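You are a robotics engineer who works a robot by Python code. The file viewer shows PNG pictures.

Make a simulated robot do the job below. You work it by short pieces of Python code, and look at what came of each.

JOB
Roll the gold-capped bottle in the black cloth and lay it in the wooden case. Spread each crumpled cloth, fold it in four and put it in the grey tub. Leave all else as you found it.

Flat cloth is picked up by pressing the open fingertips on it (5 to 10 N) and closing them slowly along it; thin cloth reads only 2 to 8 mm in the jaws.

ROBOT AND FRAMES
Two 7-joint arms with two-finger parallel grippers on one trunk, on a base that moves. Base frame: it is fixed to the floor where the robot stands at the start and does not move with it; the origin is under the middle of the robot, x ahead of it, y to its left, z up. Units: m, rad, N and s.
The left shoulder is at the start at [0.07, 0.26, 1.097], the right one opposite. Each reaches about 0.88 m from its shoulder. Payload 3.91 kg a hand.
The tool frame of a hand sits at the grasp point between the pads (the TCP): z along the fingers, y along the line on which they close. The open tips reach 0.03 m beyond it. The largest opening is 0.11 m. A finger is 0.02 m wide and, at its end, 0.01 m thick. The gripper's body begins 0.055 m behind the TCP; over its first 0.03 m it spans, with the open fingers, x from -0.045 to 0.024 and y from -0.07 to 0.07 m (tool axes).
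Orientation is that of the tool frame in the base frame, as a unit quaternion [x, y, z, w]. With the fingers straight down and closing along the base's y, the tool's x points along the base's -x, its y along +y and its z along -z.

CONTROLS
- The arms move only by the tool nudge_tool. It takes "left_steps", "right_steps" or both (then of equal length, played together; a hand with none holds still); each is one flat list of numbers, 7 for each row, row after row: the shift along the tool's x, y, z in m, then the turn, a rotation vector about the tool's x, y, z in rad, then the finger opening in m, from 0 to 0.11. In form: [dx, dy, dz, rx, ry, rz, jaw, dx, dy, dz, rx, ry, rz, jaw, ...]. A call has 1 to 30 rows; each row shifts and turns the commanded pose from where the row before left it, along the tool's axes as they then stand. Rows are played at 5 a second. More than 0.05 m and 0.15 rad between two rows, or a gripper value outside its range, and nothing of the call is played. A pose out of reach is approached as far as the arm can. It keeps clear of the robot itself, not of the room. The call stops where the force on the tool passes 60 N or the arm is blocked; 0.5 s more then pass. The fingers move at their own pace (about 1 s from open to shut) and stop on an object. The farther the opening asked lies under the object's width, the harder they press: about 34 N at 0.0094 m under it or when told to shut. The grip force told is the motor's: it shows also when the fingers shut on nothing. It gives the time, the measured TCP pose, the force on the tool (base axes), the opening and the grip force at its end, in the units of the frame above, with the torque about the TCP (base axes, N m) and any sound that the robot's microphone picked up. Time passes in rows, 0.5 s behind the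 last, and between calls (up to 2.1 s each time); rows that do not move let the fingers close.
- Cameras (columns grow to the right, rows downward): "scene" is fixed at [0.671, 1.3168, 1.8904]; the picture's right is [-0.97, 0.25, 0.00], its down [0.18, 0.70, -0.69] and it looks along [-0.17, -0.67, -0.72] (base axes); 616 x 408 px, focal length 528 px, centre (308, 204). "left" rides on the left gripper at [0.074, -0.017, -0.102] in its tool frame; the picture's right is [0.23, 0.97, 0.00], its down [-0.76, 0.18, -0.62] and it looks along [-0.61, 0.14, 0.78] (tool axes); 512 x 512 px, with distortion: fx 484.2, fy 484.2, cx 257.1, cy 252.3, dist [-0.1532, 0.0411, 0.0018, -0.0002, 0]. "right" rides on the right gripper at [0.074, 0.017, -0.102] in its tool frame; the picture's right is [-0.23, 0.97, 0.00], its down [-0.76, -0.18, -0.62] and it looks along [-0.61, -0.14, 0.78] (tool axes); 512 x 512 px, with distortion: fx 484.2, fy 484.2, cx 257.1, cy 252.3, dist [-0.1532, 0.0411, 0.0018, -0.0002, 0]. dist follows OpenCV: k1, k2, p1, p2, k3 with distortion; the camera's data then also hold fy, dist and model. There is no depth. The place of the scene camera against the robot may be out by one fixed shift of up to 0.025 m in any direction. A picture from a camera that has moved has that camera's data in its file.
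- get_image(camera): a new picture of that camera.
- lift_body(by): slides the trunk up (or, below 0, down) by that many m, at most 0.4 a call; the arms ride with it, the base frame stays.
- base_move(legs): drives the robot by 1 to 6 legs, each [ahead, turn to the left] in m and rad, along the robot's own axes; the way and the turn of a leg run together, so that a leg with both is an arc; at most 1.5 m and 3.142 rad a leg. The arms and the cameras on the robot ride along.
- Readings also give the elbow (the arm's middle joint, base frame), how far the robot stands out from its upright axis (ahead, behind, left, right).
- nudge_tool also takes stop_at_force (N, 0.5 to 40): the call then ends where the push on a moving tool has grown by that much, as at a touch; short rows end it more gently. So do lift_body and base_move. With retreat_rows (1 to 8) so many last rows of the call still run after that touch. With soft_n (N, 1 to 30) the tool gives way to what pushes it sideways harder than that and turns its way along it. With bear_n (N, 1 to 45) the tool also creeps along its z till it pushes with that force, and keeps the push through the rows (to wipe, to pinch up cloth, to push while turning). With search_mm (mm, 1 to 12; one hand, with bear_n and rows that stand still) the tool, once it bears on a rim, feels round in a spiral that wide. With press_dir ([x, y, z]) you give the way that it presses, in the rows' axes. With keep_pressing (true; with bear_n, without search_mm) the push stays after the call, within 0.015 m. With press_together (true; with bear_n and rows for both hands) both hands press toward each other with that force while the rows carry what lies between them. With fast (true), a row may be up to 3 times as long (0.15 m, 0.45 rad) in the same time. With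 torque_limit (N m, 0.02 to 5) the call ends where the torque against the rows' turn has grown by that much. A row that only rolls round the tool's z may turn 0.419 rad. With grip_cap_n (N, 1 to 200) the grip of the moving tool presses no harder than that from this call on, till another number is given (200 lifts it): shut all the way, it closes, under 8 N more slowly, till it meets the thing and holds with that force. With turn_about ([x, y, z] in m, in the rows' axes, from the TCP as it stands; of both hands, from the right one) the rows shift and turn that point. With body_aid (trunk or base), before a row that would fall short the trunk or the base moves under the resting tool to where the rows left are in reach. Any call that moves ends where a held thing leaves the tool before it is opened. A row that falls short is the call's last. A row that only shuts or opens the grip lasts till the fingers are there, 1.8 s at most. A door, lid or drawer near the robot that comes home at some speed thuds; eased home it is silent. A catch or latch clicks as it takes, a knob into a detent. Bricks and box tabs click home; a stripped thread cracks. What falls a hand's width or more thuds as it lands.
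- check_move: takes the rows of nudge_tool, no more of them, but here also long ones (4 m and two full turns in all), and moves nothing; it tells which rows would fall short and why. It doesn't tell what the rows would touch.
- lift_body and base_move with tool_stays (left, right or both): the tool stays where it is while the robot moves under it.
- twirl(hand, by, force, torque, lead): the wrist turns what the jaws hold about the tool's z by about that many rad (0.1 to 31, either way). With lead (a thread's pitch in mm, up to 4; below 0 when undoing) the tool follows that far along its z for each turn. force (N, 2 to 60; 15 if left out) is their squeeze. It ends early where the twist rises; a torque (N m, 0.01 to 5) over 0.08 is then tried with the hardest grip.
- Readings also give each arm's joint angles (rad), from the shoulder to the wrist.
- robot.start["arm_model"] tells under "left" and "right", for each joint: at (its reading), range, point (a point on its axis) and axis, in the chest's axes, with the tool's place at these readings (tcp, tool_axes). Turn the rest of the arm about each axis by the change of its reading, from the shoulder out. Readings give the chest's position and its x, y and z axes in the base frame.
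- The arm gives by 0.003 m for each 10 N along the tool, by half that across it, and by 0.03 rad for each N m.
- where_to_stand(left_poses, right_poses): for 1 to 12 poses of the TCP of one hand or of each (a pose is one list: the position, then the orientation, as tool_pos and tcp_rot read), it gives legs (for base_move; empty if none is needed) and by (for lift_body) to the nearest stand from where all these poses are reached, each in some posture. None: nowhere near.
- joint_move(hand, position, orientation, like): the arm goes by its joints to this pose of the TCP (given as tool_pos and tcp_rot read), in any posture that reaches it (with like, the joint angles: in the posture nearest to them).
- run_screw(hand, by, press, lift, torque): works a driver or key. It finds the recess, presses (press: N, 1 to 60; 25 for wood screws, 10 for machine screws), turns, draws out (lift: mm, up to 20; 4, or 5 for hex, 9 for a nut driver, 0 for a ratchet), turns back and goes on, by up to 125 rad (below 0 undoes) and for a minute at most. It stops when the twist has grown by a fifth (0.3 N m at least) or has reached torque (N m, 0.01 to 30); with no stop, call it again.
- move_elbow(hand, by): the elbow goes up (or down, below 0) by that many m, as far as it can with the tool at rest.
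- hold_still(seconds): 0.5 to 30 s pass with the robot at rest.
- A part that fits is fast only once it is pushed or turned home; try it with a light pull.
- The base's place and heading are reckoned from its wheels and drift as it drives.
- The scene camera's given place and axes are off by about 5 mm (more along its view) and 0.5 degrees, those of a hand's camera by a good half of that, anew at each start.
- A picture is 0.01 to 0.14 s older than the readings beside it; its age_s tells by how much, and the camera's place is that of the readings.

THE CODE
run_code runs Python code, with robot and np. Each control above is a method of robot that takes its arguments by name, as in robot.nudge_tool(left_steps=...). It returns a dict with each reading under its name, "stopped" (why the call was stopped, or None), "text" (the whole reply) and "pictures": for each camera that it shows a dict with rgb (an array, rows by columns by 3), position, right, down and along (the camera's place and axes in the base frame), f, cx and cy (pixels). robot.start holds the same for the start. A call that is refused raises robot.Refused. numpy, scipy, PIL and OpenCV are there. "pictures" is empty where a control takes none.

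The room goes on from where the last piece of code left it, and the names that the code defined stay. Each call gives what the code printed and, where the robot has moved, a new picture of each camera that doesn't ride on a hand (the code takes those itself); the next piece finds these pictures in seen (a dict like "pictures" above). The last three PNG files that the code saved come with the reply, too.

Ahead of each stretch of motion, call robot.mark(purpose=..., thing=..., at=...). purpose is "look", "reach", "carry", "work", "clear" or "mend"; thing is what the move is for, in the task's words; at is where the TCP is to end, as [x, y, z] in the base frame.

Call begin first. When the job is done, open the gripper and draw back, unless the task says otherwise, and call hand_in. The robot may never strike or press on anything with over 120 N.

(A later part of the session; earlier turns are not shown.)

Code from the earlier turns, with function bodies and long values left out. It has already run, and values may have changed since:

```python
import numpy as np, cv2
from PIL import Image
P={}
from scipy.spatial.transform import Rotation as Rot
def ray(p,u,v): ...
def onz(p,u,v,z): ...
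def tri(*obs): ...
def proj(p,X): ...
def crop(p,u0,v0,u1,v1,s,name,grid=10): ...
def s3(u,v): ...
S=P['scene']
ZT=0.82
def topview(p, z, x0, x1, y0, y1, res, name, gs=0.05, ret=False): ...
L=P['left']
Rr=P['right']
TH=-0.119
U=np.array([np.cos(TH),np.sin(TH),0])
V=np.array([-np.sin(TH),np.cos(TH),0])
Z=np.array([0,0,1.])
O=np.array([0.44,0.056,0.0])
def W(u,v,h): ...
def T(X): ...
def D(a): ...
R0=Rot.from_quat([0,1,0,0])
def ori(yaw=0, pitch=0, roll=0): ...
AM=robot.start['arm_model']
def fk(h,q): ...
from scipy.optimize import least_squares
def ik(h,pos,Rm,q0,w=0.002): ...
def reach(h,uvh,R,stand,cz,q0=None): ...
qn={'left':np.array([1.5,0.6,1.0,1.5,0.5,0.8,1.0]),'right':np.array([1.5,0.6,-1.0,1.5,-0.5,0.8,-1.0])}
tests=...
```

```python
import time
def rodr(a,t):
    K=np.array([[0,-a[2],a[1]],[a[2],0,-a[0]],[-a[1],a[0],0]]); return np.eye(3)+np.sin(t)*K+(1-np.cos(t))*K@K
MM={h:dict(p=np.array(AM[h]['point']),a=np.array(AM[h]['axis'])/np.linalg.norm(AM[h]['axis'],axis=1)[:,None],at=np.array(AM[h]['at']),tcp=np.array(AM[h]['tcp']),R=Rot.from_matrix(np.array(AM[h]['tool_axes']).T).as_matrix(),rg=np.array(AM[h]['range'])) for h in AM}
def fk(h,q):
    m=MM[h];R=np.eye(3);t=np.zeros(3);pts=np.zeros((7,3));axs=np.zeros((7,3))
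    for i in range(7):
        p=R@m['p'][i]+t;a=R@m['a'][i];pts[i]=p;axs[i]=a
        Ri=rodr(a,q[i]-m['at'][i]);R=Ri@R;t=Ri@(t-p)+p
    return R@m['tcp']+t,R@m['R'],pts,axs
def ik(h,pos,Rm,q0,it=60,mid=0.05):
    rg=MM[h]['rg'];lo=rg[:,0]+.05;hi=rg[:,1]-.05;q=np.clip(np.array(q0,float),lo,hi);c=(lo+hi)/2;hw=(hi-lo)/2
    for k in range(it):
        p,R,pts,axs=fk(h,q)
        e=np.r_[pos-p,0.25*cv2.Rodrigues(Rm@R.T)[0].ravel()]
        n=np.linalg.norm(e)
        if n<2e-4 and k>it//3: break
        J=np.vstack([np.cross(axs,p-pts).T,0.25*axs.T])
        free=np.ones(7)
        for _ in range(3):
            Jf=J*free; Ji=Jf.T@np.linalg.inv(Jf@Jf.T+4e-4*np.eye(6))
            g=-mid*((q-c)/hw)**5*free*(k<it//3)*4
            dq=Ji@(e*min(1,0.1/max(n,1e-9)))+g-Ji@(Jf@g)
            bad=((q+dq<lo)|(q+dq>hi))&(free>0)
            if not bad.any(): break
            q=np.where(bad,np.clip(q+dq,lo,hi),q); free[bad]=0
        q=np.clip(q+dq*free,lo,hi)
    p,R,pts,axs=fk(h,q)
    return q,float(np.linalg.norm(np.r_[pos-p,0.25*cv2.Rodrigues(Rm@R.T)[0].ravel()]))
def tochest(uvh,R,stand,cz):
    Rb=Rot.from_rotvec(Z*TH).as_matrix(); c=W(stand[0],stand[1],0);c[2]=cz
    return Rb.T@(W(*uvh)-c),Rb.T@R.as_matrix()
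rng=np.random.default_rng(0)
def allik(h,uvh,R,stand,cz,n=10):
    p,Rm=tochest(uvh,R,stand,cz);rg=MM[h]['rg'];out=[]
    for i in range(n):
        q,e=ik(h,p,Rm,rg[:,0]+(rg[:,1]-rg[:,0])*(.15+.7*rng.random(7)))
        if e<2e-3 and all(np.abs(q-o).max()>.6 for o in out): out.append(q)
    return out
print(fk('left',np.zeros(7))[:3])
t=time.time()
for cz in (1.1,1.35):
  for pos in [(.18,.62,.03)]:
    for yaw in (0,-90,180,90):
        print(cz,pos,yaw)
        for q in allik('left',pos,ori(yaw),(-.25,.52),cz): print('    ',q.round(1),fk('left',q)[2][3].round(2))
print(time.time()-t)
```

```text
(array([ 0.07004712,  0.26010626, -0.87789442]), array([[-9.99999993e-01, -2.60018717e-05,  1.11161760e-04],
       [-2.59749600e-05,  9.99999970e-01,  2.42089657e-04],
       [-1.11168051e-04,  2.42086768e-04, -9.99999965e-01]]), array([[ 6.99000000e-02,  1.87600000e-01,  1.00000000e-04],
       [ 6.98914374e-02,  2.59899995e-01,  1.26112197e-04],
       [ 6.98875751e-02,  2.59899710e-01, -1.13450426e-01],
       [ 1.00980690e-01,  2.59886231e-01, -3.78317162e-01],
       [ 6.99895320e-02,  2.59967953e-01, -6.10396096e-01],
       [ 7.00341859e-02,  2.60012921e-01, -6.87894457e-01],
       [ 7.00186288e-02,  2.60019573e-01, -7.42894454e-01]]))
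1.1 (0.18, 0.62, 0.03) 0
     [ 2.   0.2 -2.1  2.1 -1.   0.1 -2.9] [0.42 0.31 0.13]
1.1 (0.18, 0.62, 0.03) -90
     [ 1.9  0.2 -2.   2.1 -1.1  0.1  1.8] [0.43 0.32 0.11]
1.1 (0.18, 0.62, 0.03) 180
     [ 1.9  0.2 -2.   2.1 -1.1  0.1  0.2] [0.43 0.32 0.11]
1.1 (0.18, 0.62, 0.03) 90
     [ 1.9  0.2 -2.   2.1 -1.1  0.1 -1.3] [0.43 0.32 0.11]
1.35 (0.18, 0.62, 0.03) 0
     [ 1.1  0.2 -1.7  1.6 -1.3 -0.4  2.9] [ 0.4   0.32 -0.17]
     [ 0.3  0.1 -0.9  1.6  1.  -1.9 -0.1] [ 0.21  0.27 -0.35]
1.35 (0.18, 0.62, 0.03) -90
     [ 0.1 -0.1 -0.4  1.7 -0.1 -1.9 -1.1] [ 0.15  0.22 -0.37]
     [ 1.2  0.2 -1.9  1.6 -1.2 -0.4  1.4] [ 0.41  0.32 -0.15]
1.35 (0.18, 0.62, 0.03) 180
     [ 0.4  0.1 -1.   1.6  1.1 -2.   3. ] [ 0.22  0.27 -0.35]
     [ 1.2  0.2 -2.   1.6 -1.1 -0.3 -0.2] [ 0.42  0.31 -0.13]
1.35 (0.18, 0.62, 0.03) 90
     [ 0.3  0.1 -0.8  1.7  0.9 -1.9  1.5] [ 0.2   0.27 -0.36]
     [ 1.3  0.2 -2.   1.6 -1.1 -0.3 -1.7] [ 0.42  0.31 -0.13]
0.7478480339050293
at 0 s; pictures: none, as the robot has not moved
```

```python
Sx=dict(S);a=S['rgb'].copy()
crop(S,420,100,510,245,8,'a.png')
a=np.array(Image.open('a.png'))
tcp=np.array([0.195,0.636,1.0538])
for X in [P['left']['position'],tcp,tcp+[0,.055,-.03],tcp+[0,-.055,-.03],tcp+[0,0,.135],tcp+[0,0,.19],tcp+[0,.07,.055],tcp+[-.1,0,.1],tcp+[-.1,0,.13]]:
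    uv=proj(S,X); cv2.circle(a,(int((uv[0]-420+.5)*8),int((uv[1]-100+.5)*8)),4,(255,0,0),-1)
Image.fromarray(a).save('a.png')
st=(-.25,.52)
for cz in (1.1,1.2,1.3):
  print('cz',cz)
  for h,pos,R,n in [('right',(.082,.83,.12),ori(90,0,78),'grasp'),('right',(.2,.58,.04),ori(90,0,-12),'lay'),('right',(.04,.49,.03),ori(90),'edgeR'),('left',(.04,.67,.03),ori(-90),'edgeL'),
     ('left',(.2,.58,.05),ori(-90,40),'roll0'),('left',(.22,.58,.05),ori(-90,-40),'roll1'),('left',(.52,.68,.06),ori(-90,10),'case'),('right',(.49,.1,.05),ori(90,15),'tub1'),('right',(.49,.3,.05),ori(90,15),'tub2'),('right',(.08,.12,.04),ori(90),'pink'),('right',(.08,.32,.04),ori(90),'yel')]:
    qs=[q for q in allik(h,pos,R,st,cz,14) if q[2]<0]
    print('  ',n,[list(q.round(1)) for q in qs[:2]] if 0 else ' | '.join(str(q.round(1)) for q in qs[:2]))
```

```text
cz 1.1
   grasp [ 0.7 -0.3 -1.   1.8 -0.8 -0.6  0.9]
   lay [ 1.9 -0.4 -2.   1.5 -1.3  0.5  1.7]
   edgeR [ 2.  -0.1 -1.9  2.4 -1.   0.   2.4]
   edgeL 
   roll0 [ 2.2 -0.3 -2.3  2.3 -1.1 -0.5  2.5]
   roll1 [ 1.9 -0.1 -2.3  1.3 -1.1  1.2  1.2]
   case [ 1.2 -0.1 -0.1  0.6  0.  -1.7 -1.5]
   tub1 [ 1.7  0.4 -2.2  0.6 -1.1  0.5  0.3]
   tub2 [ 1.  -0.1 -0.   1.1 -0.1 -1.8 -1.4] | [ 1.7  0.2 -1.9  0.7 -1.2  0.2  0.6]
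   pink [ 2.3  1.1 -2.5  2.5 -1.2  0.   1.2]
   yel 
cz 1.2
   grasp [ 0.5 -0.2 -1.   1.6 -0.7 -0.5  0.5] | [ 1.  -0.1 -1.7  1.6 -0.1 -0.3  1. ]
   lay [ 1.6 -0.4 -2.   1.3 -1.4  0.2  1.6]
   edgeR [ 1.6 -0.1 -2.   2.2 -1.2 -0.2  2.3]
   edgeL 
   roll0 [ 0.9  0.3 -1.7  2.2  0.6 -1.9 -0.5] | [ 0.3  0.1 -0.7  2.2 -0.7 -1.9 -0.3]
   roll1 [ 1.7 -0.1 -2.4  1.1 -1.2  1.1  1.1]
   case [ 1.2 -0.1 -0.1  0.3 -0.2 -1.4 -1.2]
   tub1 [ 1.5  0.3 -2.1  0.3 -1.   0.5  0.2] | [ 1.4  0.3 -0.5  0.1 -1.  -0.8 -0.8]
   tub2 [ 1.5  0.1 -1.9  0.6 -1.1  0.1  0.5] | [ 0.9 -0.  -0.   1.  -0.1 -1.6 -1.4]
   pink [ 1.5  1.2 -1.9  2.3 -1.3 -0.2  1.1]
   yel [ 1.7  0.4 -2.1  2.4 -1.2 -0.3  1.9]
cz 1.3
   grasp [ 0.4 -0.2 -1.   1.4 -0.6 -0.2  0.3] | [ 0.8 -0.1 -1.7  1.4 -0.  -0.1  0.8]
   lay 
   edgeR [ 1.3 -0.1 -2.1  2.  -1.2 -0.4  2.1]
   edgeL [ 1.3  0.3 -2.1  2.2 -1.2 -0.6  2. ]
   roll0 [-0.  -0.3 -0.7  1.9  1.4 -0.9 -2.5] | [ 0.5  0.3 -1.2  2.  -0.6 -1.6  0.3]
   roll1 [ 1.4 -0.3 -2.5  0.7 -1.2  1.1  0.9]
   case 
   tub1 
   tub2 [ 1.3 -0.  -2.3  0.2 -0.8  0.5  0.7] | [ 1.1  0.1 -0.5  0.3 -0.8 -0.9 -0.6]
   pink [ 1.2  1.1 -1.8  2.1 -1.1 -0.4  0.9]
   yel [ 1.3  0.5 -2.1  2.2 -1.2 -0.5  1.7]
at 0 s; pictures: a.png
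```

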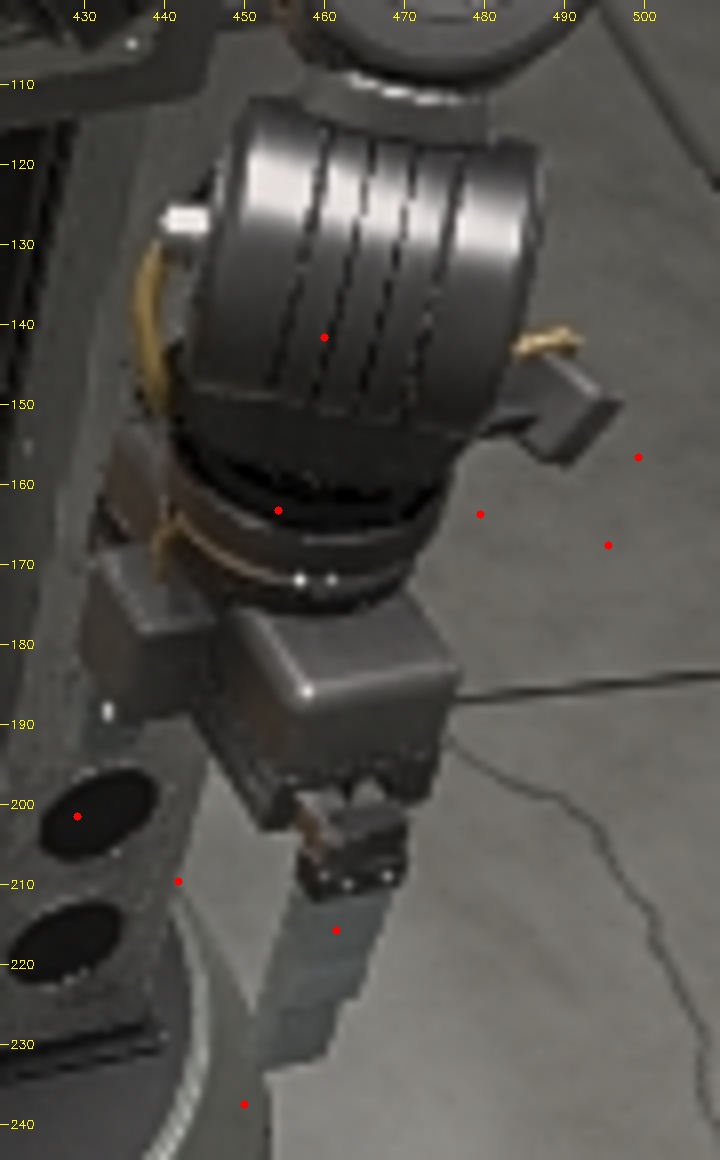

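```python
st=(-.34,.55)
def oriH(az,tilt): # tool near horizontal, camera below; az: heading of the fingers in table frame (deg), tilt down (deg)
    return Rot.from_rotvec(Z*np.radians(az))*ori(0,90-tilt)
for cz in (1.1,1.2):
  print('cz',cz)
  for h,pos,R,n in [('left',(-.06,.90,.2),oriH(-30,10),'pre'),('left',(.082,.83,.12),oriH(-30,10),'grasp30'),('left',(.082,.83,.12),oriH(-60,10),'grasp60'),('left',(.082,.83,.12),oriH(-90,10),'grasp90'),('left',(.2,.58,.04),ori(-90,0,10),'lay'),('right',(.04,.49,.03),ori(90),'edgeR'),('left',(.04,.67,.03),ori(-90),'edgeL'),
     ('right',(.26,.49,.05),ori(90),'flapR'),('left',(.26,.67,.05),ori(-90),'flapL'),
     ('left',(.16,.58,.05),ori(-90,40),'roll0'),('left',(.2,.58,.05),ori(-90,-40),'roll1')]:
    qs=[q for q in allik(h,pos,R,st,cz,20) if q[2]<0.2]
    print('  ',n,' | '.join(str(q.round(1)) for q in qs[:3]))
```

```text
cz 1.1
   pre 
   grasp30 
   grasp60 [-0.8  1.9 -0.1  2.3  0.6  0.2  1.2] | [-0.2  1.4 -0.1  2.3 -0.2  0.2  1.2] | [ 0.6  1.5 -1.1  2.3  0.   0.2  1.2]
   grasp90 [ 0.4  1.2 -0.4  2.  -0.9  0.8  0.9] | [-1.   2.1  0.1  2.   0.7  0.8  1.3] | [ 1.3  1.4 -1.6  2.  -0.3  0.9  1.1]
   lay [ 1.9 -0.1 -2.1  1.4 -1.2  0.4  1.5]
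   edgeR [ 1.9  0.1 -1.9  2.2 -1.1  0.1  2. ]
   edgeL [ 1.9  0.2 -2.   2.3 -1.1  0.1  2. ]
   flapR [ 1.9 -0.  -2.1  1.2 -1.2  0.4  1.2]
   flapL [ 1.9  0.1 -2.1  1.3 -1.2  0.4  1.2]
   roll0 [ 2.  -0.1 -2.1  2.1 -1.3 -0.5  2.2]
   roll1 
cz 1.2
   pre 
   grasp30 [-0.1  1.2 -0.8  2.4  0.4 -0.3  0.7] | [ 0.6  1.3 -1.7  2.4  0.8 -0.3  0.7]
   grasp60 [-0.2  0.9  0.1  2.1 -0.8  0.3  0.8] | [ 0.8  1.4 -1.6  2.1  0.2  0.3  1. ]
   grasp90 [ 0.4  1.1 -0.6  1.8 -0.8  0.8  0.6] | [ 1.3  1.2 -1.9  1.8 -0.1  0.9  0.9]
   lay [ 1.7 -0.1 -2.1  1.2 -1.3  0.2  1.4]
   edgeR [ 1.6  0.1 -2.   2.1 -1.2 -0.1  1.9]
   edgeL [ 1.6  0.2 -2.   2.2 -1.2 -0.2  1.9]
   flapR [ 1.6 -0.  -2.   1.1 -1.2  0.2  1.1]
   flapL [ 1.6  0.1 -2.   1.2 -1.2  0.2  1.1]
   roll0 [ 1.7 -0.2 -2.2  1.9 -1.3 -0.7  2.2] | [ 0.6  0.2 -1.   2.  -0.2 -1.8 -0.4] | [ 0.9  0.2 -1.6  2.   0.9 -1.8 -0.8]
   roll1
at 0 s; pictures: none, as the robot has not moved
```

```python
qnat={'left':np.array([1.8,0.1,-2.0,1.7,-1.1,0.1,1.6]),'right':np.array([1.8,0.1,-2.0,1.7,-1.1,0.1,1.6])}
def margin(h,q): 
    rg=MM[h]['rg']; m=np.minimum(q-rg[:,0],rg[:,1]-q); return m.min(),m.argmin()+1
def test(h,pos,R,st,cz,q0=None):
    p,Rm=tochest(pos,R,st,cz); q,e=ik(h,p,Rm,qnat[h] if q0 is None else q0,it=90); m=margin(h,q)
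    return ('%.2f/j%d'%m if e<2e-3 else 'X%.3f'%e)
TS=[('right',(.082,.83,.12),ori(90,0,82),'grasp'),('right',(.21,.58,.04),ori(90,0,-8),'lay'),('right',(.035,.49,.03),ori(90),'edgeR'),('left',(.035,.67,.03),ori(-90),'edgeL'),
     ('right',(.27,.49,.05),ori(90),'flapR'),('left',(.21,.58,.055),ori(-90,38),'roll0'),('left',(.21,.58,.055),ori(-90,-38),'roll1'),('left',(.15,.58,.055),ori(-90,38),'roll0n'),('left',(.15,.58,.055),ori(-90,-38),'roll1n')]
for su in (-.27,-.30,-.33):
  for sv in (.52,.56):
    for cz in (1.1,1.17,1.24):
      print(su,sv,cz,' '.join(n+':'+test(h,p,R,(su,sv),cz) for h,p,R,n in TS))
```

```text
-0.27 0.52 1.1 grasp:0.27/j2 lay:0.09/j2 edgeR:0.18/j4 edgeL:X0.024 flapR:0.31/j5 roll0:0.23/j5 roll1:0.22/j3 roll0n:0.11/j4 roll1n:0.34/j5
-0.27 0.52 1.17 grasp:0.29/j2 lay:0.08/j2 edgeR:0.26/j4 edgeL:X0.005 flapR:0.30/j5 roll0:0.17/j5 roll1:0.21/j3 roll0n:0.06/j2 roll1n:0.32/j5
-0.27 0.52 1.24 grasp:0.29/j2 lay:0.07/j2 edgeR:0.28/j5 edgeL:0.15/j4 flapR:0.29/j5 roll0:0.13/j5 roll1:0.15/j3 roll0n:0.05/j5 roll1n:0.30/j5
-0.27 0.56 1.1 grasp:0.38/j2 lay:0.20/j2 edgeR:0.08/j4 edgeL:X0.008 flapR:0.31/j5 roll0:0.21/j5 roll1:0.19/j3 roll0n:0.06/j2 roll1n:0.35/j2
-0.27 0.56 1.17 grasp:0.39/j2 lay:0.19/j2 edgeR:0.16/j4 edgeL:0.08/j4 flapR:0.30/j5 roll0:0.16/j5 roll1:0.17/j3 roll0n:X0.002 roll1n:0.33/j2
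-0.27 0.56 1.24 grasp:0.40/j2 lay:0.18/j2 edgeR:0.29/j5 edgeL:0.21/j4 flapR:0.30/j5 roll0:0.12/j5 roll1:0.07/j3 roll0n:X0.004 roll1n:0.29/j2
-0.3 0.52 1.1 grasp:0.28/j2 lay:0.07/j2 edgeR:0.27/j4 edgeL:X0.002 flapR:0.29/j5 roll0:0.23/j5 roll1:0.05/j3 roll0n:0.20/j4 roll1n:0.33/j5
-0.3 0.52 1.17 grasp:0.29/j2 lay:0.06/j2 edgeR:0.33/j5 edgeL:0.10/j4 flapR:0.28/j5 roll0:0.20/j5 roll1:X0.002 roll0n:0.15/j5 roll1n:0.31/j5
-0.3 0.52 1.24 grasp:0.28/j2 lay:0.05/j2 edgeR:0.29/j5 edgeL:0.24/j4 flapR:0.27/j5 roll0:0.17/j5 roll1:X0.009 roll0n:0.09/j5 roll1n:0.29/j5
-0.3 0.56 1.1 grasp:0.39/j2 lay:0.18/j2 edgeR:0.17/j4 edgeL:0.09/j4 flapR:0.29/j5 roll0:0.22/j5 roll1:X0.005 roll0n:0.14/j2 roll1n:0.28/j2
-0.3 0.56 1.17 grasp:0.40/j2 lay:0.17/j2 edgeR:0.25/j4 edgeL:0.17/j4 flapR:0.29/j5 roll0:0.18/j5 roll1:X0.007 roll0n:0.11/j2 roll1n:0.26/j2
-0.3 0.56 1.24 grasp:0.39/j2 lay:0.16/j2 edgeR:0.29/j5 edgeL:0.30/j5 flapR:0.29/j5 roll0:0.15/j5 roll1:X0.016 roll0n:0.08/j5 roll1n:0.21/j2
-0.33 0.52 1.1 grasp:0.29/j2 lay:0.05/j2 edgeR:0.36/j4 edgeL:0.13/j4 flapR:0.27/j5 roll0:0.25/j5 roll1:X0.020 roll0n:0.23/j5 roll1n:0.22/j3
-0.33 0.52 1.17 grasp:0.29/j2 lay:X0.003 edgeR:0.33/j5 edgeL:0.20/j4 flapR:0.26/j5 roll0:0.22/j5 roll1:X0.021 roll0n:0.17/j5 roll1n:0.21/j3
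-0.33 0.52 1.24 grasp:0.27/j2 lay:X0.007 edgeR:0.30/j5 edgeL:0.29/j5 flapR:0.26/j5 roll0:0.21/j5 roll1:X0.036 roll0n:0.13/j5 roll1n:0.15/j3
-0.33 0.56 1.1 grasp:0.39/j2 lay:0.15/j2 edgeR:0.27/j4 edgeL:0.19/j4 flapR:0.27/j5 roll0:0.23/j5 roll1:X0.030 roll0n:0.21/j5 roll1n:0.19/j3
-0.33 0.56 1.17 grasp:0.39/j2 lay:0.14/j2 edgeR:0.33/j5 edgeL:0.26/j4 flapR:0.27/j5 roll0:0.20/j5 roll1:X0.030 roll0n:0.16/j5 roll1n:0.17/j3
-0.33 0.56 1.24 grasp:0.38/j2 lay:0.13/j2 edgeR:0.30/j5 edgeL:0.30/j5 flapR:0.27/j5 roll0:0.19/j5 roll1:X0.036 roll0n:0.12/j5 roll1n:0.07/j3
at 0 s; pictures: none, as the robot has not moved
```

```python
Rl=Rot.from_rotvec(Z*np.radians(-90))*R0
pl=np.array([0.33,0.33,-0.01])
q,e=ik('left',pl,Rl.as_matrix(),qnat['left']);print(q.round(2),e)
tgt=[0.33,0.33,1.087]
robot.mark(purpose='reach',thing='black cloth',at=tgt)
def brief(r):
    print('stop',r['stopped'],'t',r.get('time_s'))
    for h in('left','right'):
        if h+'_tool_pos' in r: print(' ',h,T(r[h+'_tool_pos']).round(4),'F',r[h+'_force'],'w',r[h+'_grip_width'],r[h+'_grasp_force'],'q',np.round(r[h+'_joint angles'],2))
try:
    r=robot.joint_move(hand='left',position=tgt,orientation=list(Rl.as_quat()),like=list(q)); print(r['text'])
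except robot.Refused as ex: print('REF',ex)
```

```text
[ 2.74  0.89 -2.04  2.38 -1.42  0.82  1.38] 1.0530134276486034e-05
time_s: 10.5
left_tool_pos: [0.33, 0.3307, 1.0867]
left_tcp_rot: [0.707, 0.707, -0.002, 0.001]
left_force: [0.0, 0.1, -0.1]
left_torque: [-0.01, 0.0, 0.0]
left_grip_width: 0.11
left_grasp_force: 0.0
left_joint angles: [2.712, 0.897, -2.002, 2.381, -1.443, 0.826, 1.382]
left_elbow: [0.189, 0.538, 1.326]
right_tool_pos: [0.3166, 0.0129, 1.1435]
right_tcp_rot: [0.003, 1.0, 0.0, 0.0]
right_force: [0.6, -0.1, 0.4]
right_torque: [0.02, 0.08, 0.0]
right_grip_width: 0.11
right_grasp_force: 0.0
right_joint angles: [2.641, 0.051, -1.7, 1.927, -0.983, 0.953, -2.597]
right_elbow: [0.256, -0.249, 1.428]
trunk travel left (down, up): [-0.607, 0.333]
robot x, y, heading: [0.0002, -0.0005, -0.001]
stands out: [0.4, 0.28, 0.61, 0.32]
chest position: [0.0003, 0.0002, 1.097]
chest axes: [[1.0, 0.0, -0.0002], [0.0, 1.0, -0.0002], [0.0002, 0.0002, 1.0]]
at 11 s; pictures: scene
```

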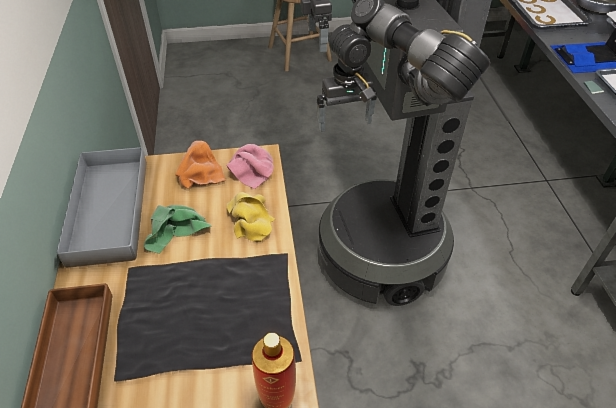

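```python
def snap(*cams):
    out={}
    for c in (cams or ('scene','left','right')):
        r=robot.get_image(camera=c); out[c]=r['pictures'][c]
    return out
P1=snap()
Image.fromarray(P1['left']['rgb']).resize((1024,1024),Image.BICUBIC).save('l.png')
crop(P1['scene'],290,0,400,150,8,'a.png')
for h,X,Rm in [('l',np.array(r['left_tool_pos']),Rot.from_quat(r['left_tcp_rot'])),('r',np.array(r['right_tool_pos']),Rot.from_quat(r['right_tcp_rot']))]:
    for s in(1,-1): print(h,s,proj(S,X+Rm.apply([0,s*.06,.03])).round(1))
```

```text
l 1 [317.6 136.2]
l -1 [363.5 128.6]
r 1 [318.8  58.2]
r -1 [308.1  36.8]
at 11 s; pictures: l.png, a.png
```

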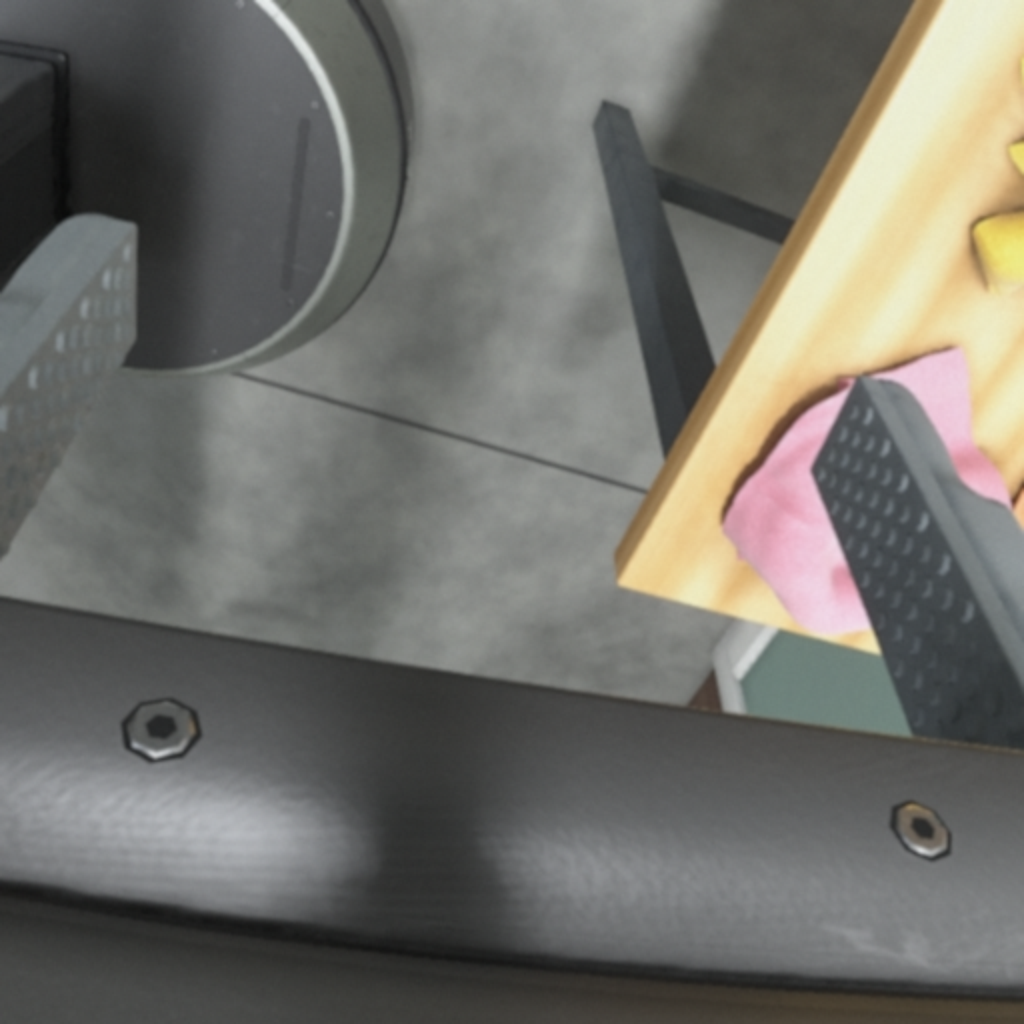

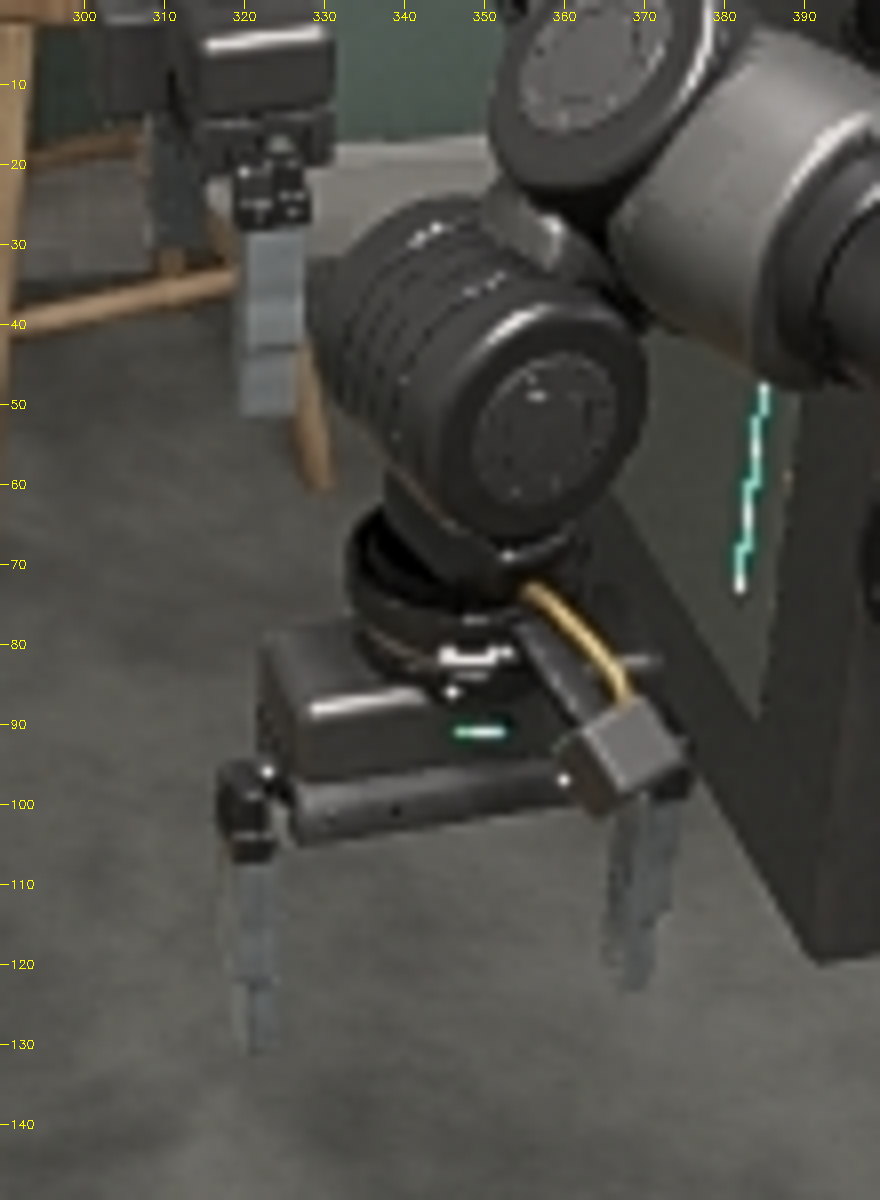

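```python
def s2(u,v): return (u+.5)/2-.5,(v+.5)/2-.5
C,res=tri((P1['left'],*s2(620,586)),(P['right'],334.5,124));print(C,res)
pts=[(C,(278.2,143.6)),
 (np.array([.33,.3307,1.0867])+Rot.from_quat(r['left_tcp_rot']).apply([.01,.06,.03]),(322,131)),
 (np.array([.33,.3307,1.0867])+Rot.from_quat(r['left_tcp_rot']).apply([.01,-.06,.03]),(369,123.5)),
 (np.array([.3166,.0129+.063,1.1435-.03]),(323,51.3)),
 (np.array([.195,.636+.063,1.0538-.03]),(456.3,232.6))]
def fitS(pts,wr=1/0.008,ws=1/0.015):
    def cam(x):
        Rr_=Rot.from_rotvec(x[3:]); s=dict(S); s['position']=S['position']+x[:3]
        for k in('right','down','along'): s[k]=Rr_.apply(S[k])
        return s
    f=lambda x: np.r_[np.concatenate([(proj(cam(x),X)-uv)/0.7 for X,uv in pts]),x[:3]*ws,x[3:]*wr]
    s=least_squares(f,np.zeros(6)); print(s.x.round(4),(s.fun[:-6]*.7).round(1)); return cam(s.x)
Sc=fitS(pts)
z=C[2]
print([onz(Sc,*uv,z).round(3) for uv in [(278.2,143.6),(317.5,407),(287,253),(128,268),(114,380.5),(301,361)]])
print(onz(P1['left'],*s2(620,586),z),onz(P1['left'],*s2(940,0),z))
```

```text
[0.45148027 0.06015657 0.79970017] [0.001980693497482164, 0.001980693497482057]
[ 0.0064  0.0036 -0.0119  0.0045 -0.002   0.003 ] [ 0.   0.1  0.4  0.1 -0.2 -0.1 -0.2 -0.1 -0.1  0. ]
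[array([0.451, 0.059, 0.8  ]), array([0.549, 0.897, 0.8  ]), array([0.521, 0.49 , 0.8  ]), array([0.92 , 0.437, 0.8  ]), array([0.955, 0.734, 0.8  ]), array([0.558, 0.79 , 0.8  ])]
[0.45356734 0.05923611 0.79970017] [0.4859456  0.3795543  0.79970017]
at 11 s; pictures: none, as the robot has not moved
```

```python
ZT=0.80;TH=-0.116;O=np.array([0.452,0.059,0])
U=np.array([np.cos(TH),np.sin(TH),0]);V=np.array([-np.sin(TH),np.cos(TH),0])
goal=W(-.30,.56,0)
def drive(legs,x=0,y=0,th=-0.001):
    for s,a in legs:
        if abs(a)<1e-6: x+=s*np.cos(th);y+=s*np.sin(th)
        else: x+=s/a*(np.sin(th+a)-np.sin(th));y-=s/a*(np.cos(th+a)-np.cos(th))
        th+=a
    return np.array([x,y,th])
mk=lambda p:[[0.08,p[0]],[p[1],0],[0.08,p[2]]]
s=least_squares(lambda p:drive(mk(p))-[goal[0],goal[1],TH],[1.3,.5,-1.4]);legs=[[round(float(a),4),round(float(b),4)] for a,b in mk(s.x)];print(goal,legs)
robot.mark(purpose='reach',thing='gold-capped bottle',at=[float(x) for x in W(0.017,.573,.41)])
r=robot.lift_body(by=0.07); print(r['stopped'])
r=robot.base_move(legs=legs); print(r['text'])
P2=snap()
def side(Pp,name,s=2):
    a=np.hstack([Pp['left']['rgb'],Pp['right']['rgb']]); Image.fromarray(a).resize((1024*s,512*s),Image.BICUBIC).save(name)
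side(P2,'h.png')
```

```text
[0.21883055 0.64995855 0.8       ] [[0.08, 1.3887], [0.5692, 0.0], [0.08, -1.5037]]
None
time_s: 22.4
left_tool_pos: [0.5955, 0.9472, 1.1562]
left_tcp_rot: [0.747, 0.665, -0.002, 0.0]
left_force: [0.1, -0.1, -0.1]
left_torque: [0.01, 0.02, -0.01]
left_grip_width: 0.11
left_grasp_force: 0.1
left_joint angles: [2.716, 0.895, -2.012, 2.379, -1.436, 0.822, 1.381]
left_elbow: [0.478, 1.169, 1.397]
right_tool_pos: [0.5449, 0.6326, 1.2134]
right_tcp_rot: [0.06, 0.998, 0.0, 0.0]
right_force: [0.4, 0.0, 0.4]
right_torque: [0.01, 0.05, 0.0]
right_grip_width: 0.11
right_grasp_force: 0.1
right_joint angles: [2.639, 0.052, -1.698, 1.929, -0.983, 0.951, -2.597]
right_elbow: [0.455, 0.379, 1.498]
trunk travel left (down, up): [-0.677, 0.263]
robot x, y, heading: [0.2272, 0.657, -0.117]
stands out: [0.4, 0.28, 0.61, 0.32]
chest position: [0.2291, 0.6572, 1.1673]
chest axes: [[0.9933, -0.1153, -0.0002], [0.1153, 0.9933, -0.0005], [0.0003, 0.0005, 1.0]]
at 22 s; pictures: scene
```

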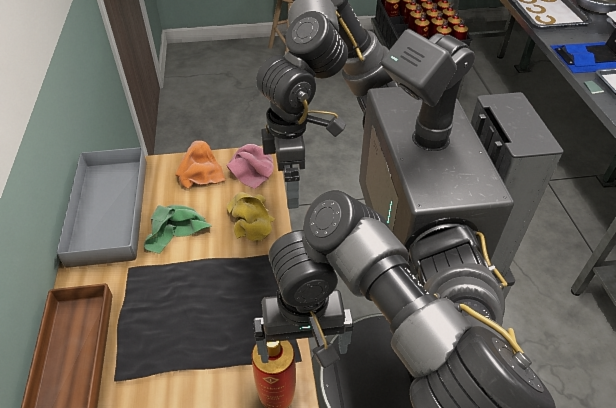

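View /workdir/runs/start0/h.png

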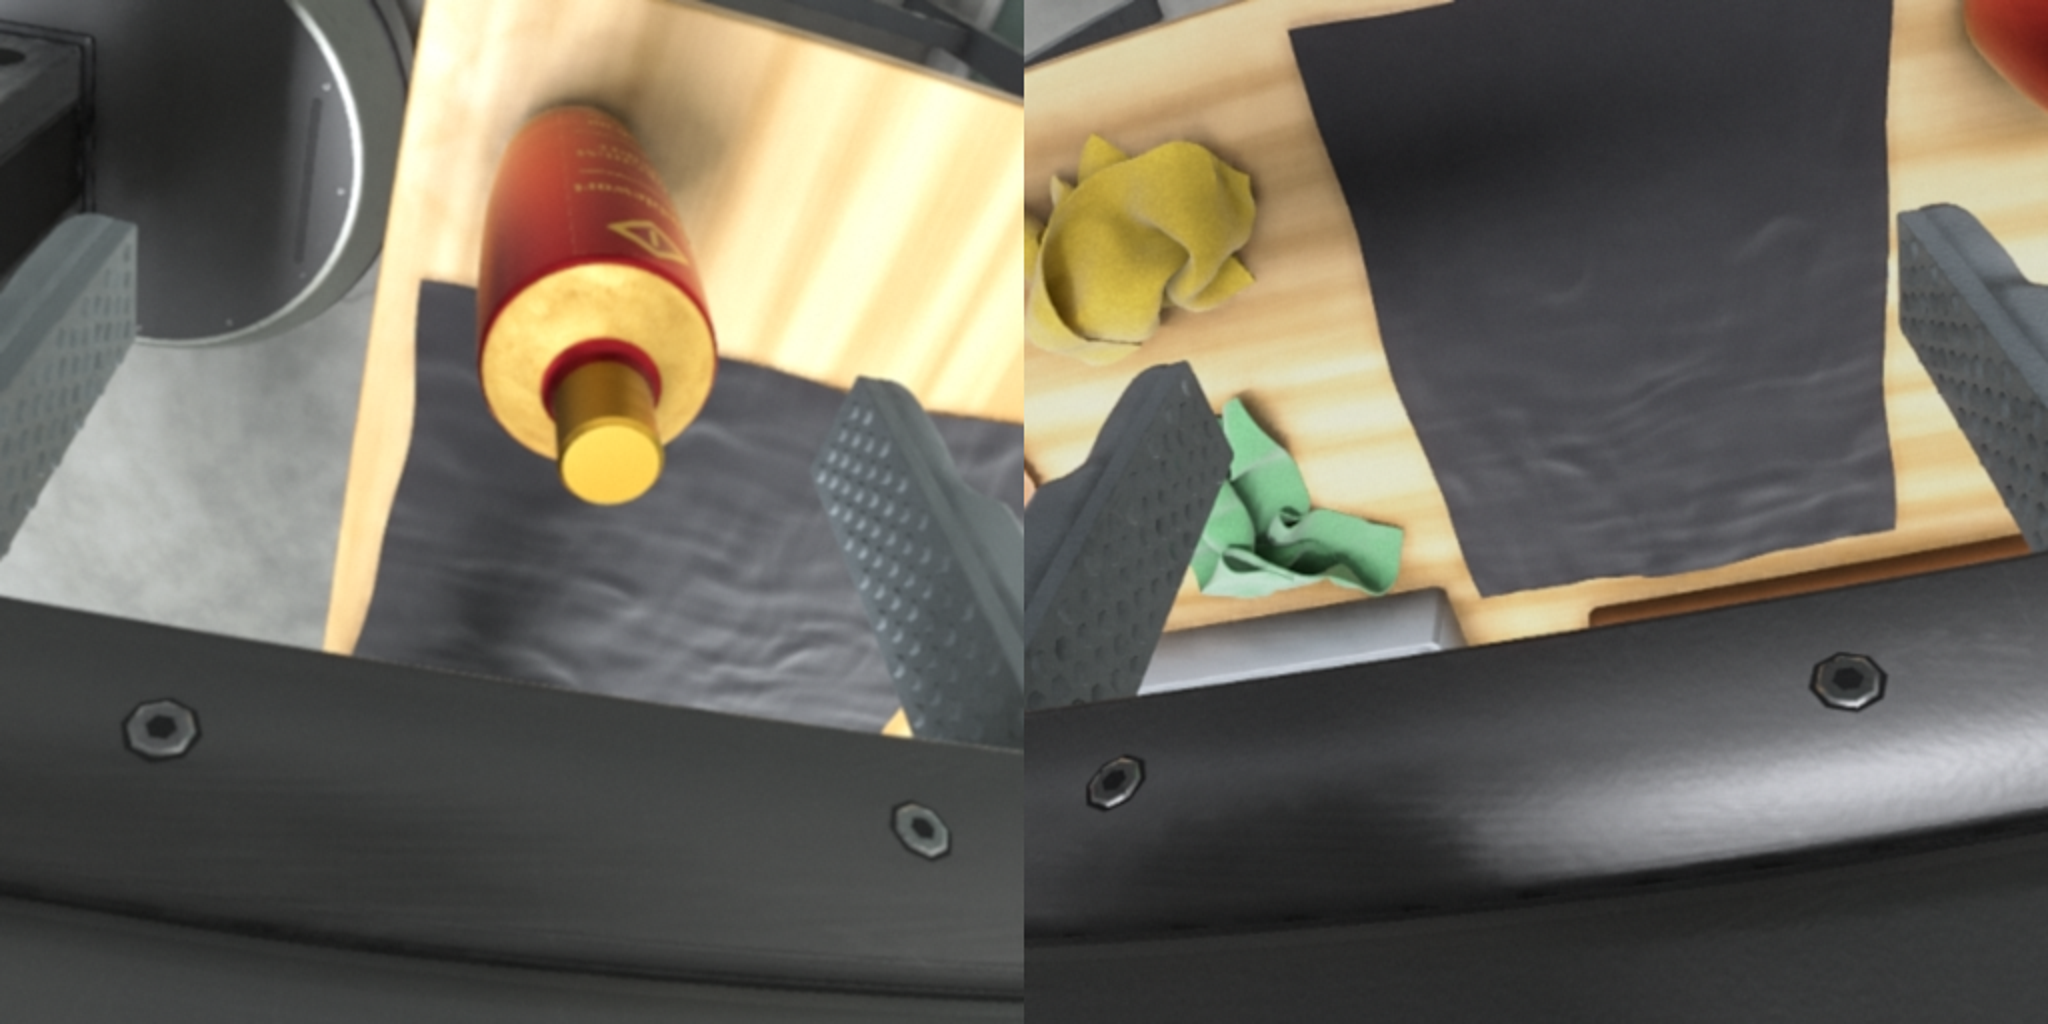

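```python
Lp,Rp=P2['left'],P2['right']
def sR(u,v): return s2(u-1024,v)
cs={'nr':onz(Rp,*sR(1289,30),ZT+.002),'fr':onz(Rp,*sR(1480,597),ZT+.002),'fl':onz(Rp,*sR(1896,528),ZT+.002),'nl':onz(Lp,*s2(421,279),ZT+.002)}
su={'nr':(287.3,252.9),'fr':(128,267.8),'fl':(113.7,380.7),'nl':(301,361)}
for k in cs: print(k,T(cs[k]).round(4),T(onz(Sc,*su[k],ZT+.002)).round(4))
print('edge',[T(onz(Lp,*s2(*uv),ZT)).round(3) for uv in [(427,5),(326,650),(700,8),(1020,105)]],[T(onz(Rp,*sR(*uv),ZT)).round(3) for uv in [(1028,66),(1265,2)]])
X,res=tri((Lp,*s2(611,462)),(Sc,271.2,339.2));print('cap top',T(X).round(4),res)
X2,res=tri((Lp,*s2(598,367)),(Sc,272.5,354));print('shoulder',T(X2).round(4),res)
crop(Lp,220,40,380,270,5,'a.png')
crop(P2['scene'],250,90,360,230,7,'b.png')
print(proj(Sc,np.array(r['right_tool_pos'])+Rot.from_quat(r['right_tcp_rot']).apply([0,.063,.03])))
```

```text
nr [0.0223 0.4523 0.002 ] [0.0182 0.4381 0.002 ]
fr [0.4247 0.4416 0.002 ] [0.4202 0.4308 0.002 ]
fl [0.4294 0.7446 0.002 ] [0.4217 0.73   0.002 ]
nl [0.0251 0.7507 0.002 ] [0.0208 0.7393 0.002 ]
edge [array([0.004, 0.883, 0.   ]), array([0.007, 0.46 , 0.   ]), array([0.122, 0.91 , 0.   ]), array([0.286, 0.91 , 0.   ])] [array([-0.  ,  0.31,  0.  ]), array([0.006, 0.445, 0.   ])]
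cap top [0.0824 0.8206 0.2457] [0.006271203016401291, 0.006271203016401424]
shoulder [0.0811 0.8278 0.2067] [0.005424923861521351, 0.005424923861521374]
[289.02098036 211.43931729]
at 22 s; pictures: a.png, b.png
```

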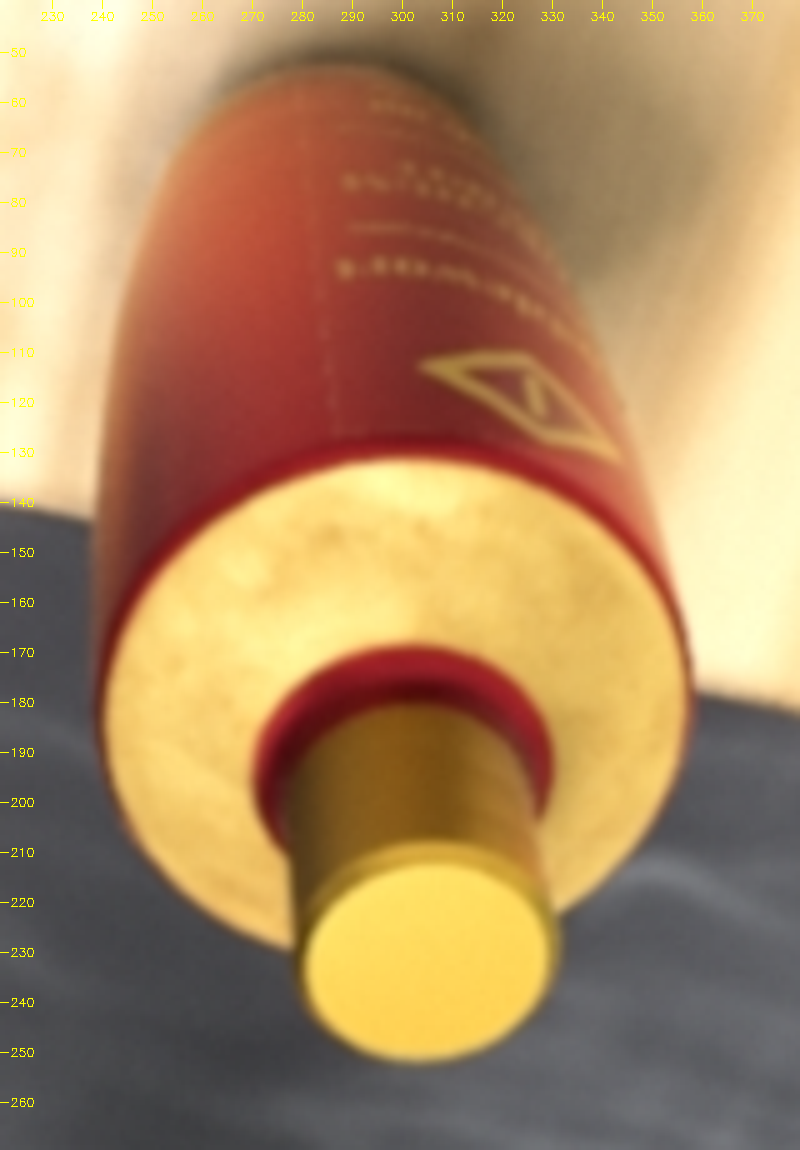

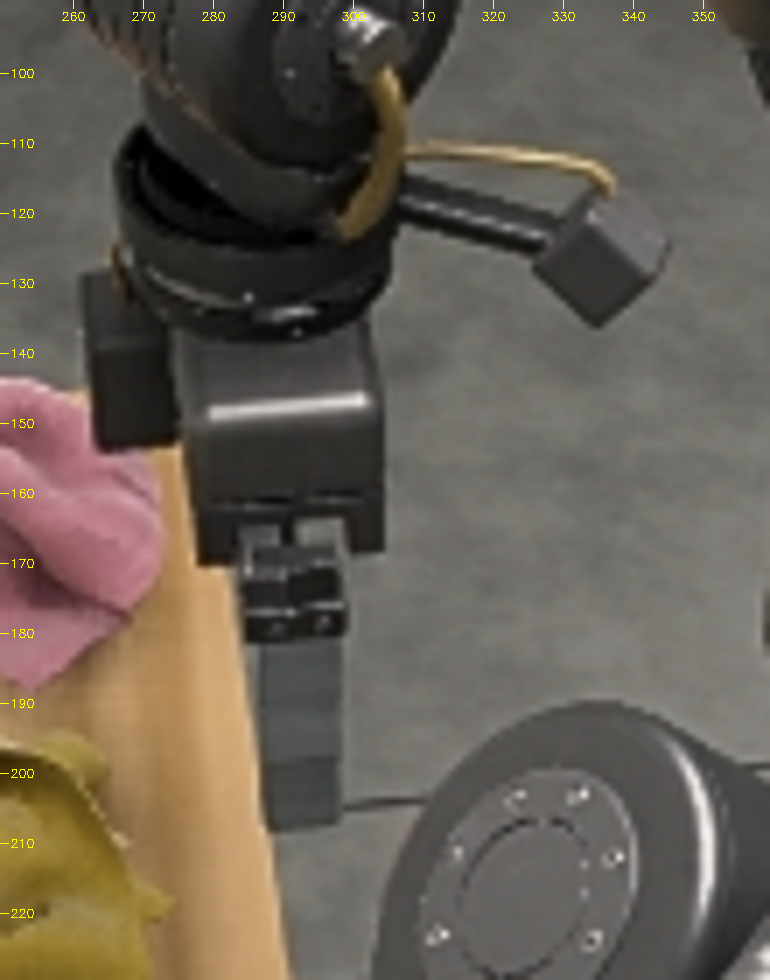

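```python
pts2=[(cs[k],su[k]) for k in cs]+[(np.array(r['right_tool_pos'])+Rot.from_quat(r['right_tcp_rot']).apply([0,.063,.03]),(293,208))]
Sc=fitS(pts2,wr=1/0.01,ws=1/0.025)
def scn(p):
    s=dict(Sc); s['rgb']=p['rgb']; return s
X,res=tri((Lp,305,232),(Sc,271.2,339.2));print('cap top',T(X).round(4),res)
X2,res=tri((Lp,298.5,183),(Sc,272.5,354));print('shoulder',T(X2).round(4),res)
bu,bv=T(X)[:2]
def circ(c,rad,n=40): return np.array([W(c[0]+rad*np.cos(t),c[1]+rad*np.sin(t),c[2]) for t in np.linspace(0,2*np.pi,n)])
def draw(p,curves,box,s,name):
    crop(p,*box,s,name,20);a=np.array(Image.open(name))
    for c in curves:
        uv=(proj(p,c)-box[:2]+.5)*s; cv2.polylines(a,[uv.astype(np.int32)],False,(0,255,0),1)
    Image.fromarray(a).save(name)
prof=[(0,.027),(.05,.034),(.1,.036),(.15,.036),(T(X2)[2],.033),(T(X)[2],.0125)]
cv=[circ((bu,bv,h),rr) for h,rr in prof]
draw(Lp,cv,np.array([220,40,380,270]),4,'a.png');draw(scn(S),cv,np.array([230,320,320,408]),8,'b.png');draw(Rp,cv,np.array([432,0,512,80]),8,'c.png')
```

```text
[ 0.024   0.013  -0.0007  0.0106  0.0056 -0.0006] [ 0.   0.8  0.5 -0.7 -0.3  0.7  0.2 -0.7 -0.3 -0.1]
cap top [0.0878 0.8174 0.2321] [8.515634622421295e-05, 8.515634622382407e-05]
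shoulder [0.0877 0.8175 0.1765] [7.544932695902626e-06, 7.544932695788184e-06]
at 22 s; pictures: a.png, b.png, c.png
```

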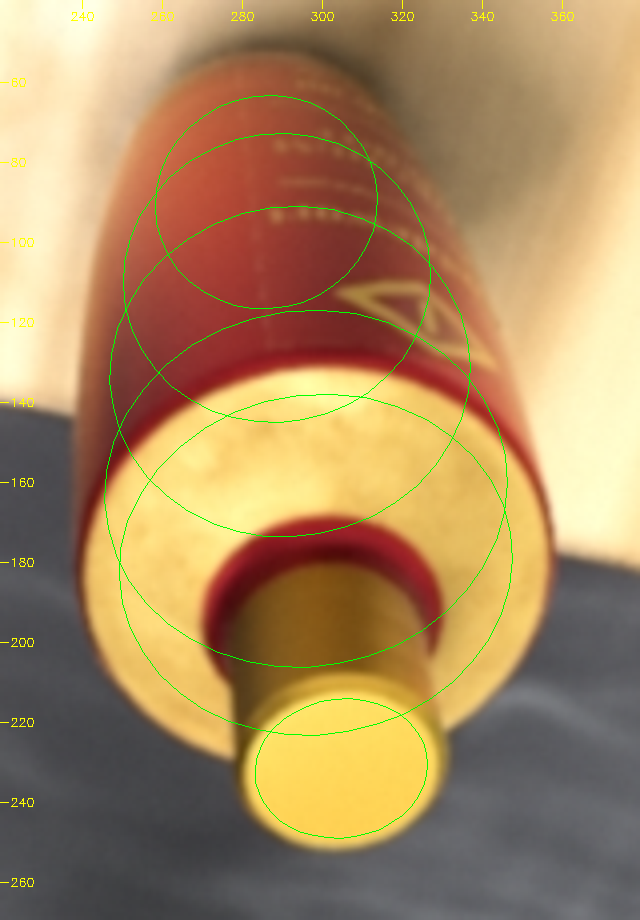

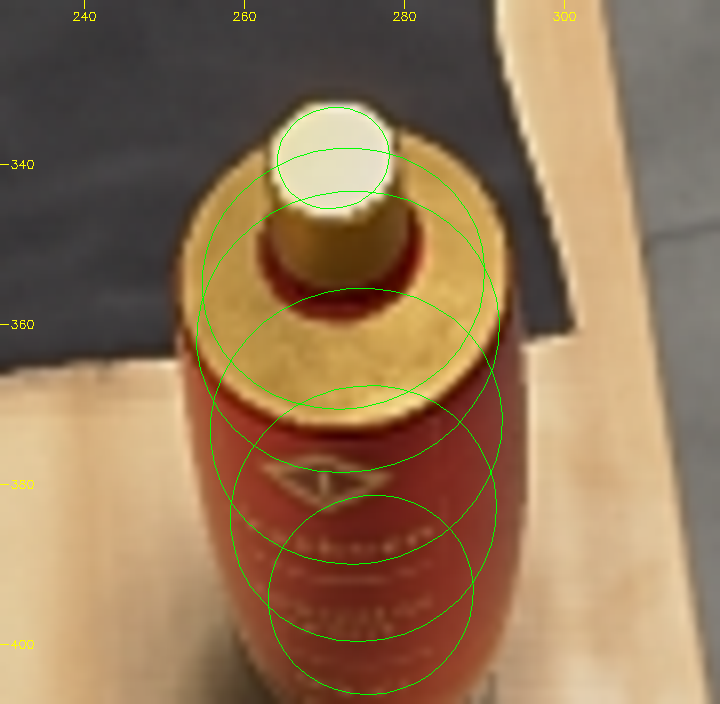

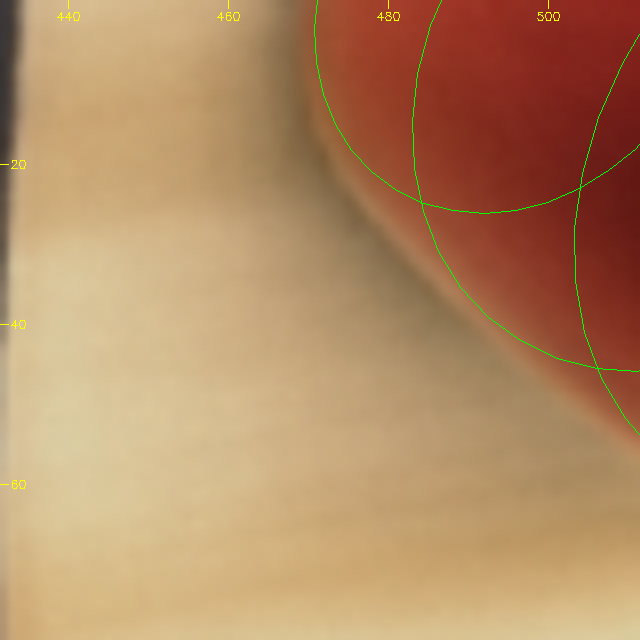

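```python
sil=[(Lp,uv) for uv in [(255,70),(246.5,92),(241,120),(238,150),(239,182),(313,63),(325,80),(337,102),(347,130),(355,160),(358,180),(287,52.5)]]+[(Sc,uv) for uv in [(251,358),(252.5,375),(256,392),(261,404),(293.5,352),(295.5,368),(295,385),(292,402)]]+[(Rp,uv) for uv in [(469.5,0),(470,12),(476,25),(490,40),(511,55)]]
hs=np.linspace(0,.178,60)
tr=[np.array([T(onz(p,*uv,ZT+h))[:2] for h in hs]) for p,uv in sil]
def f(x):
    rr=x[2]-x[3]*(hs-x[4])**2
    return [np.min(np.linalg.norm(t-x[:2],axis=1)-rr) for t in tr]
s=least_squares(f,[bu,bv,.042,.6,.11],x_scale=[.01,.01,.01,.5,.03]);print(s.x.round(4),(np.array(s.fun)*1000).round(1))
print([(h,round(s.x[2]-s.x[3]*(h-s.x[4])**2,4)) for h in (0,.05,.1,.15,.178)])
S2=scn(P2['scene'])
crop(S2,15,270,135,408,8,'a.png');crop(S2,50,135,160,275,8,'b.png')
print('case foot',T(onz(Rp,*sR(1590,610),ZT)),T(onz(Rp,*sR(2025,535),ZT)),'tub foot',T(onz(Rp,*sR(1443,589),ZT)))
```

```text
[0.087  0.8216 0.0415 0.5344 0.1158] [ 0.1  0.3  0.2  0.8  0.7 -0.6 -1.1 -1.  -1.4 -1.3 -0.1 -1.2  1.6  1.4
  2.3  2.  -0.7 -0.1  0.1  1.4 -1.6 -1.   0.4  0.6 -1.5]
[(0, np.float64(0.0343)), (0.05, np.float64(0.0392)), (0.1, np.float64(0.0413)), (0.15, np.float64(0.0408)), (0.178, np.float64(0.0394))]
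case foot [0.45868419 0.51733723 0.        ] [0.46124759 0.84116336 0.        ] tub foot [0.41249475 0.41677386 0.        ]
at 22 s; pictures: a.png, b.png
```

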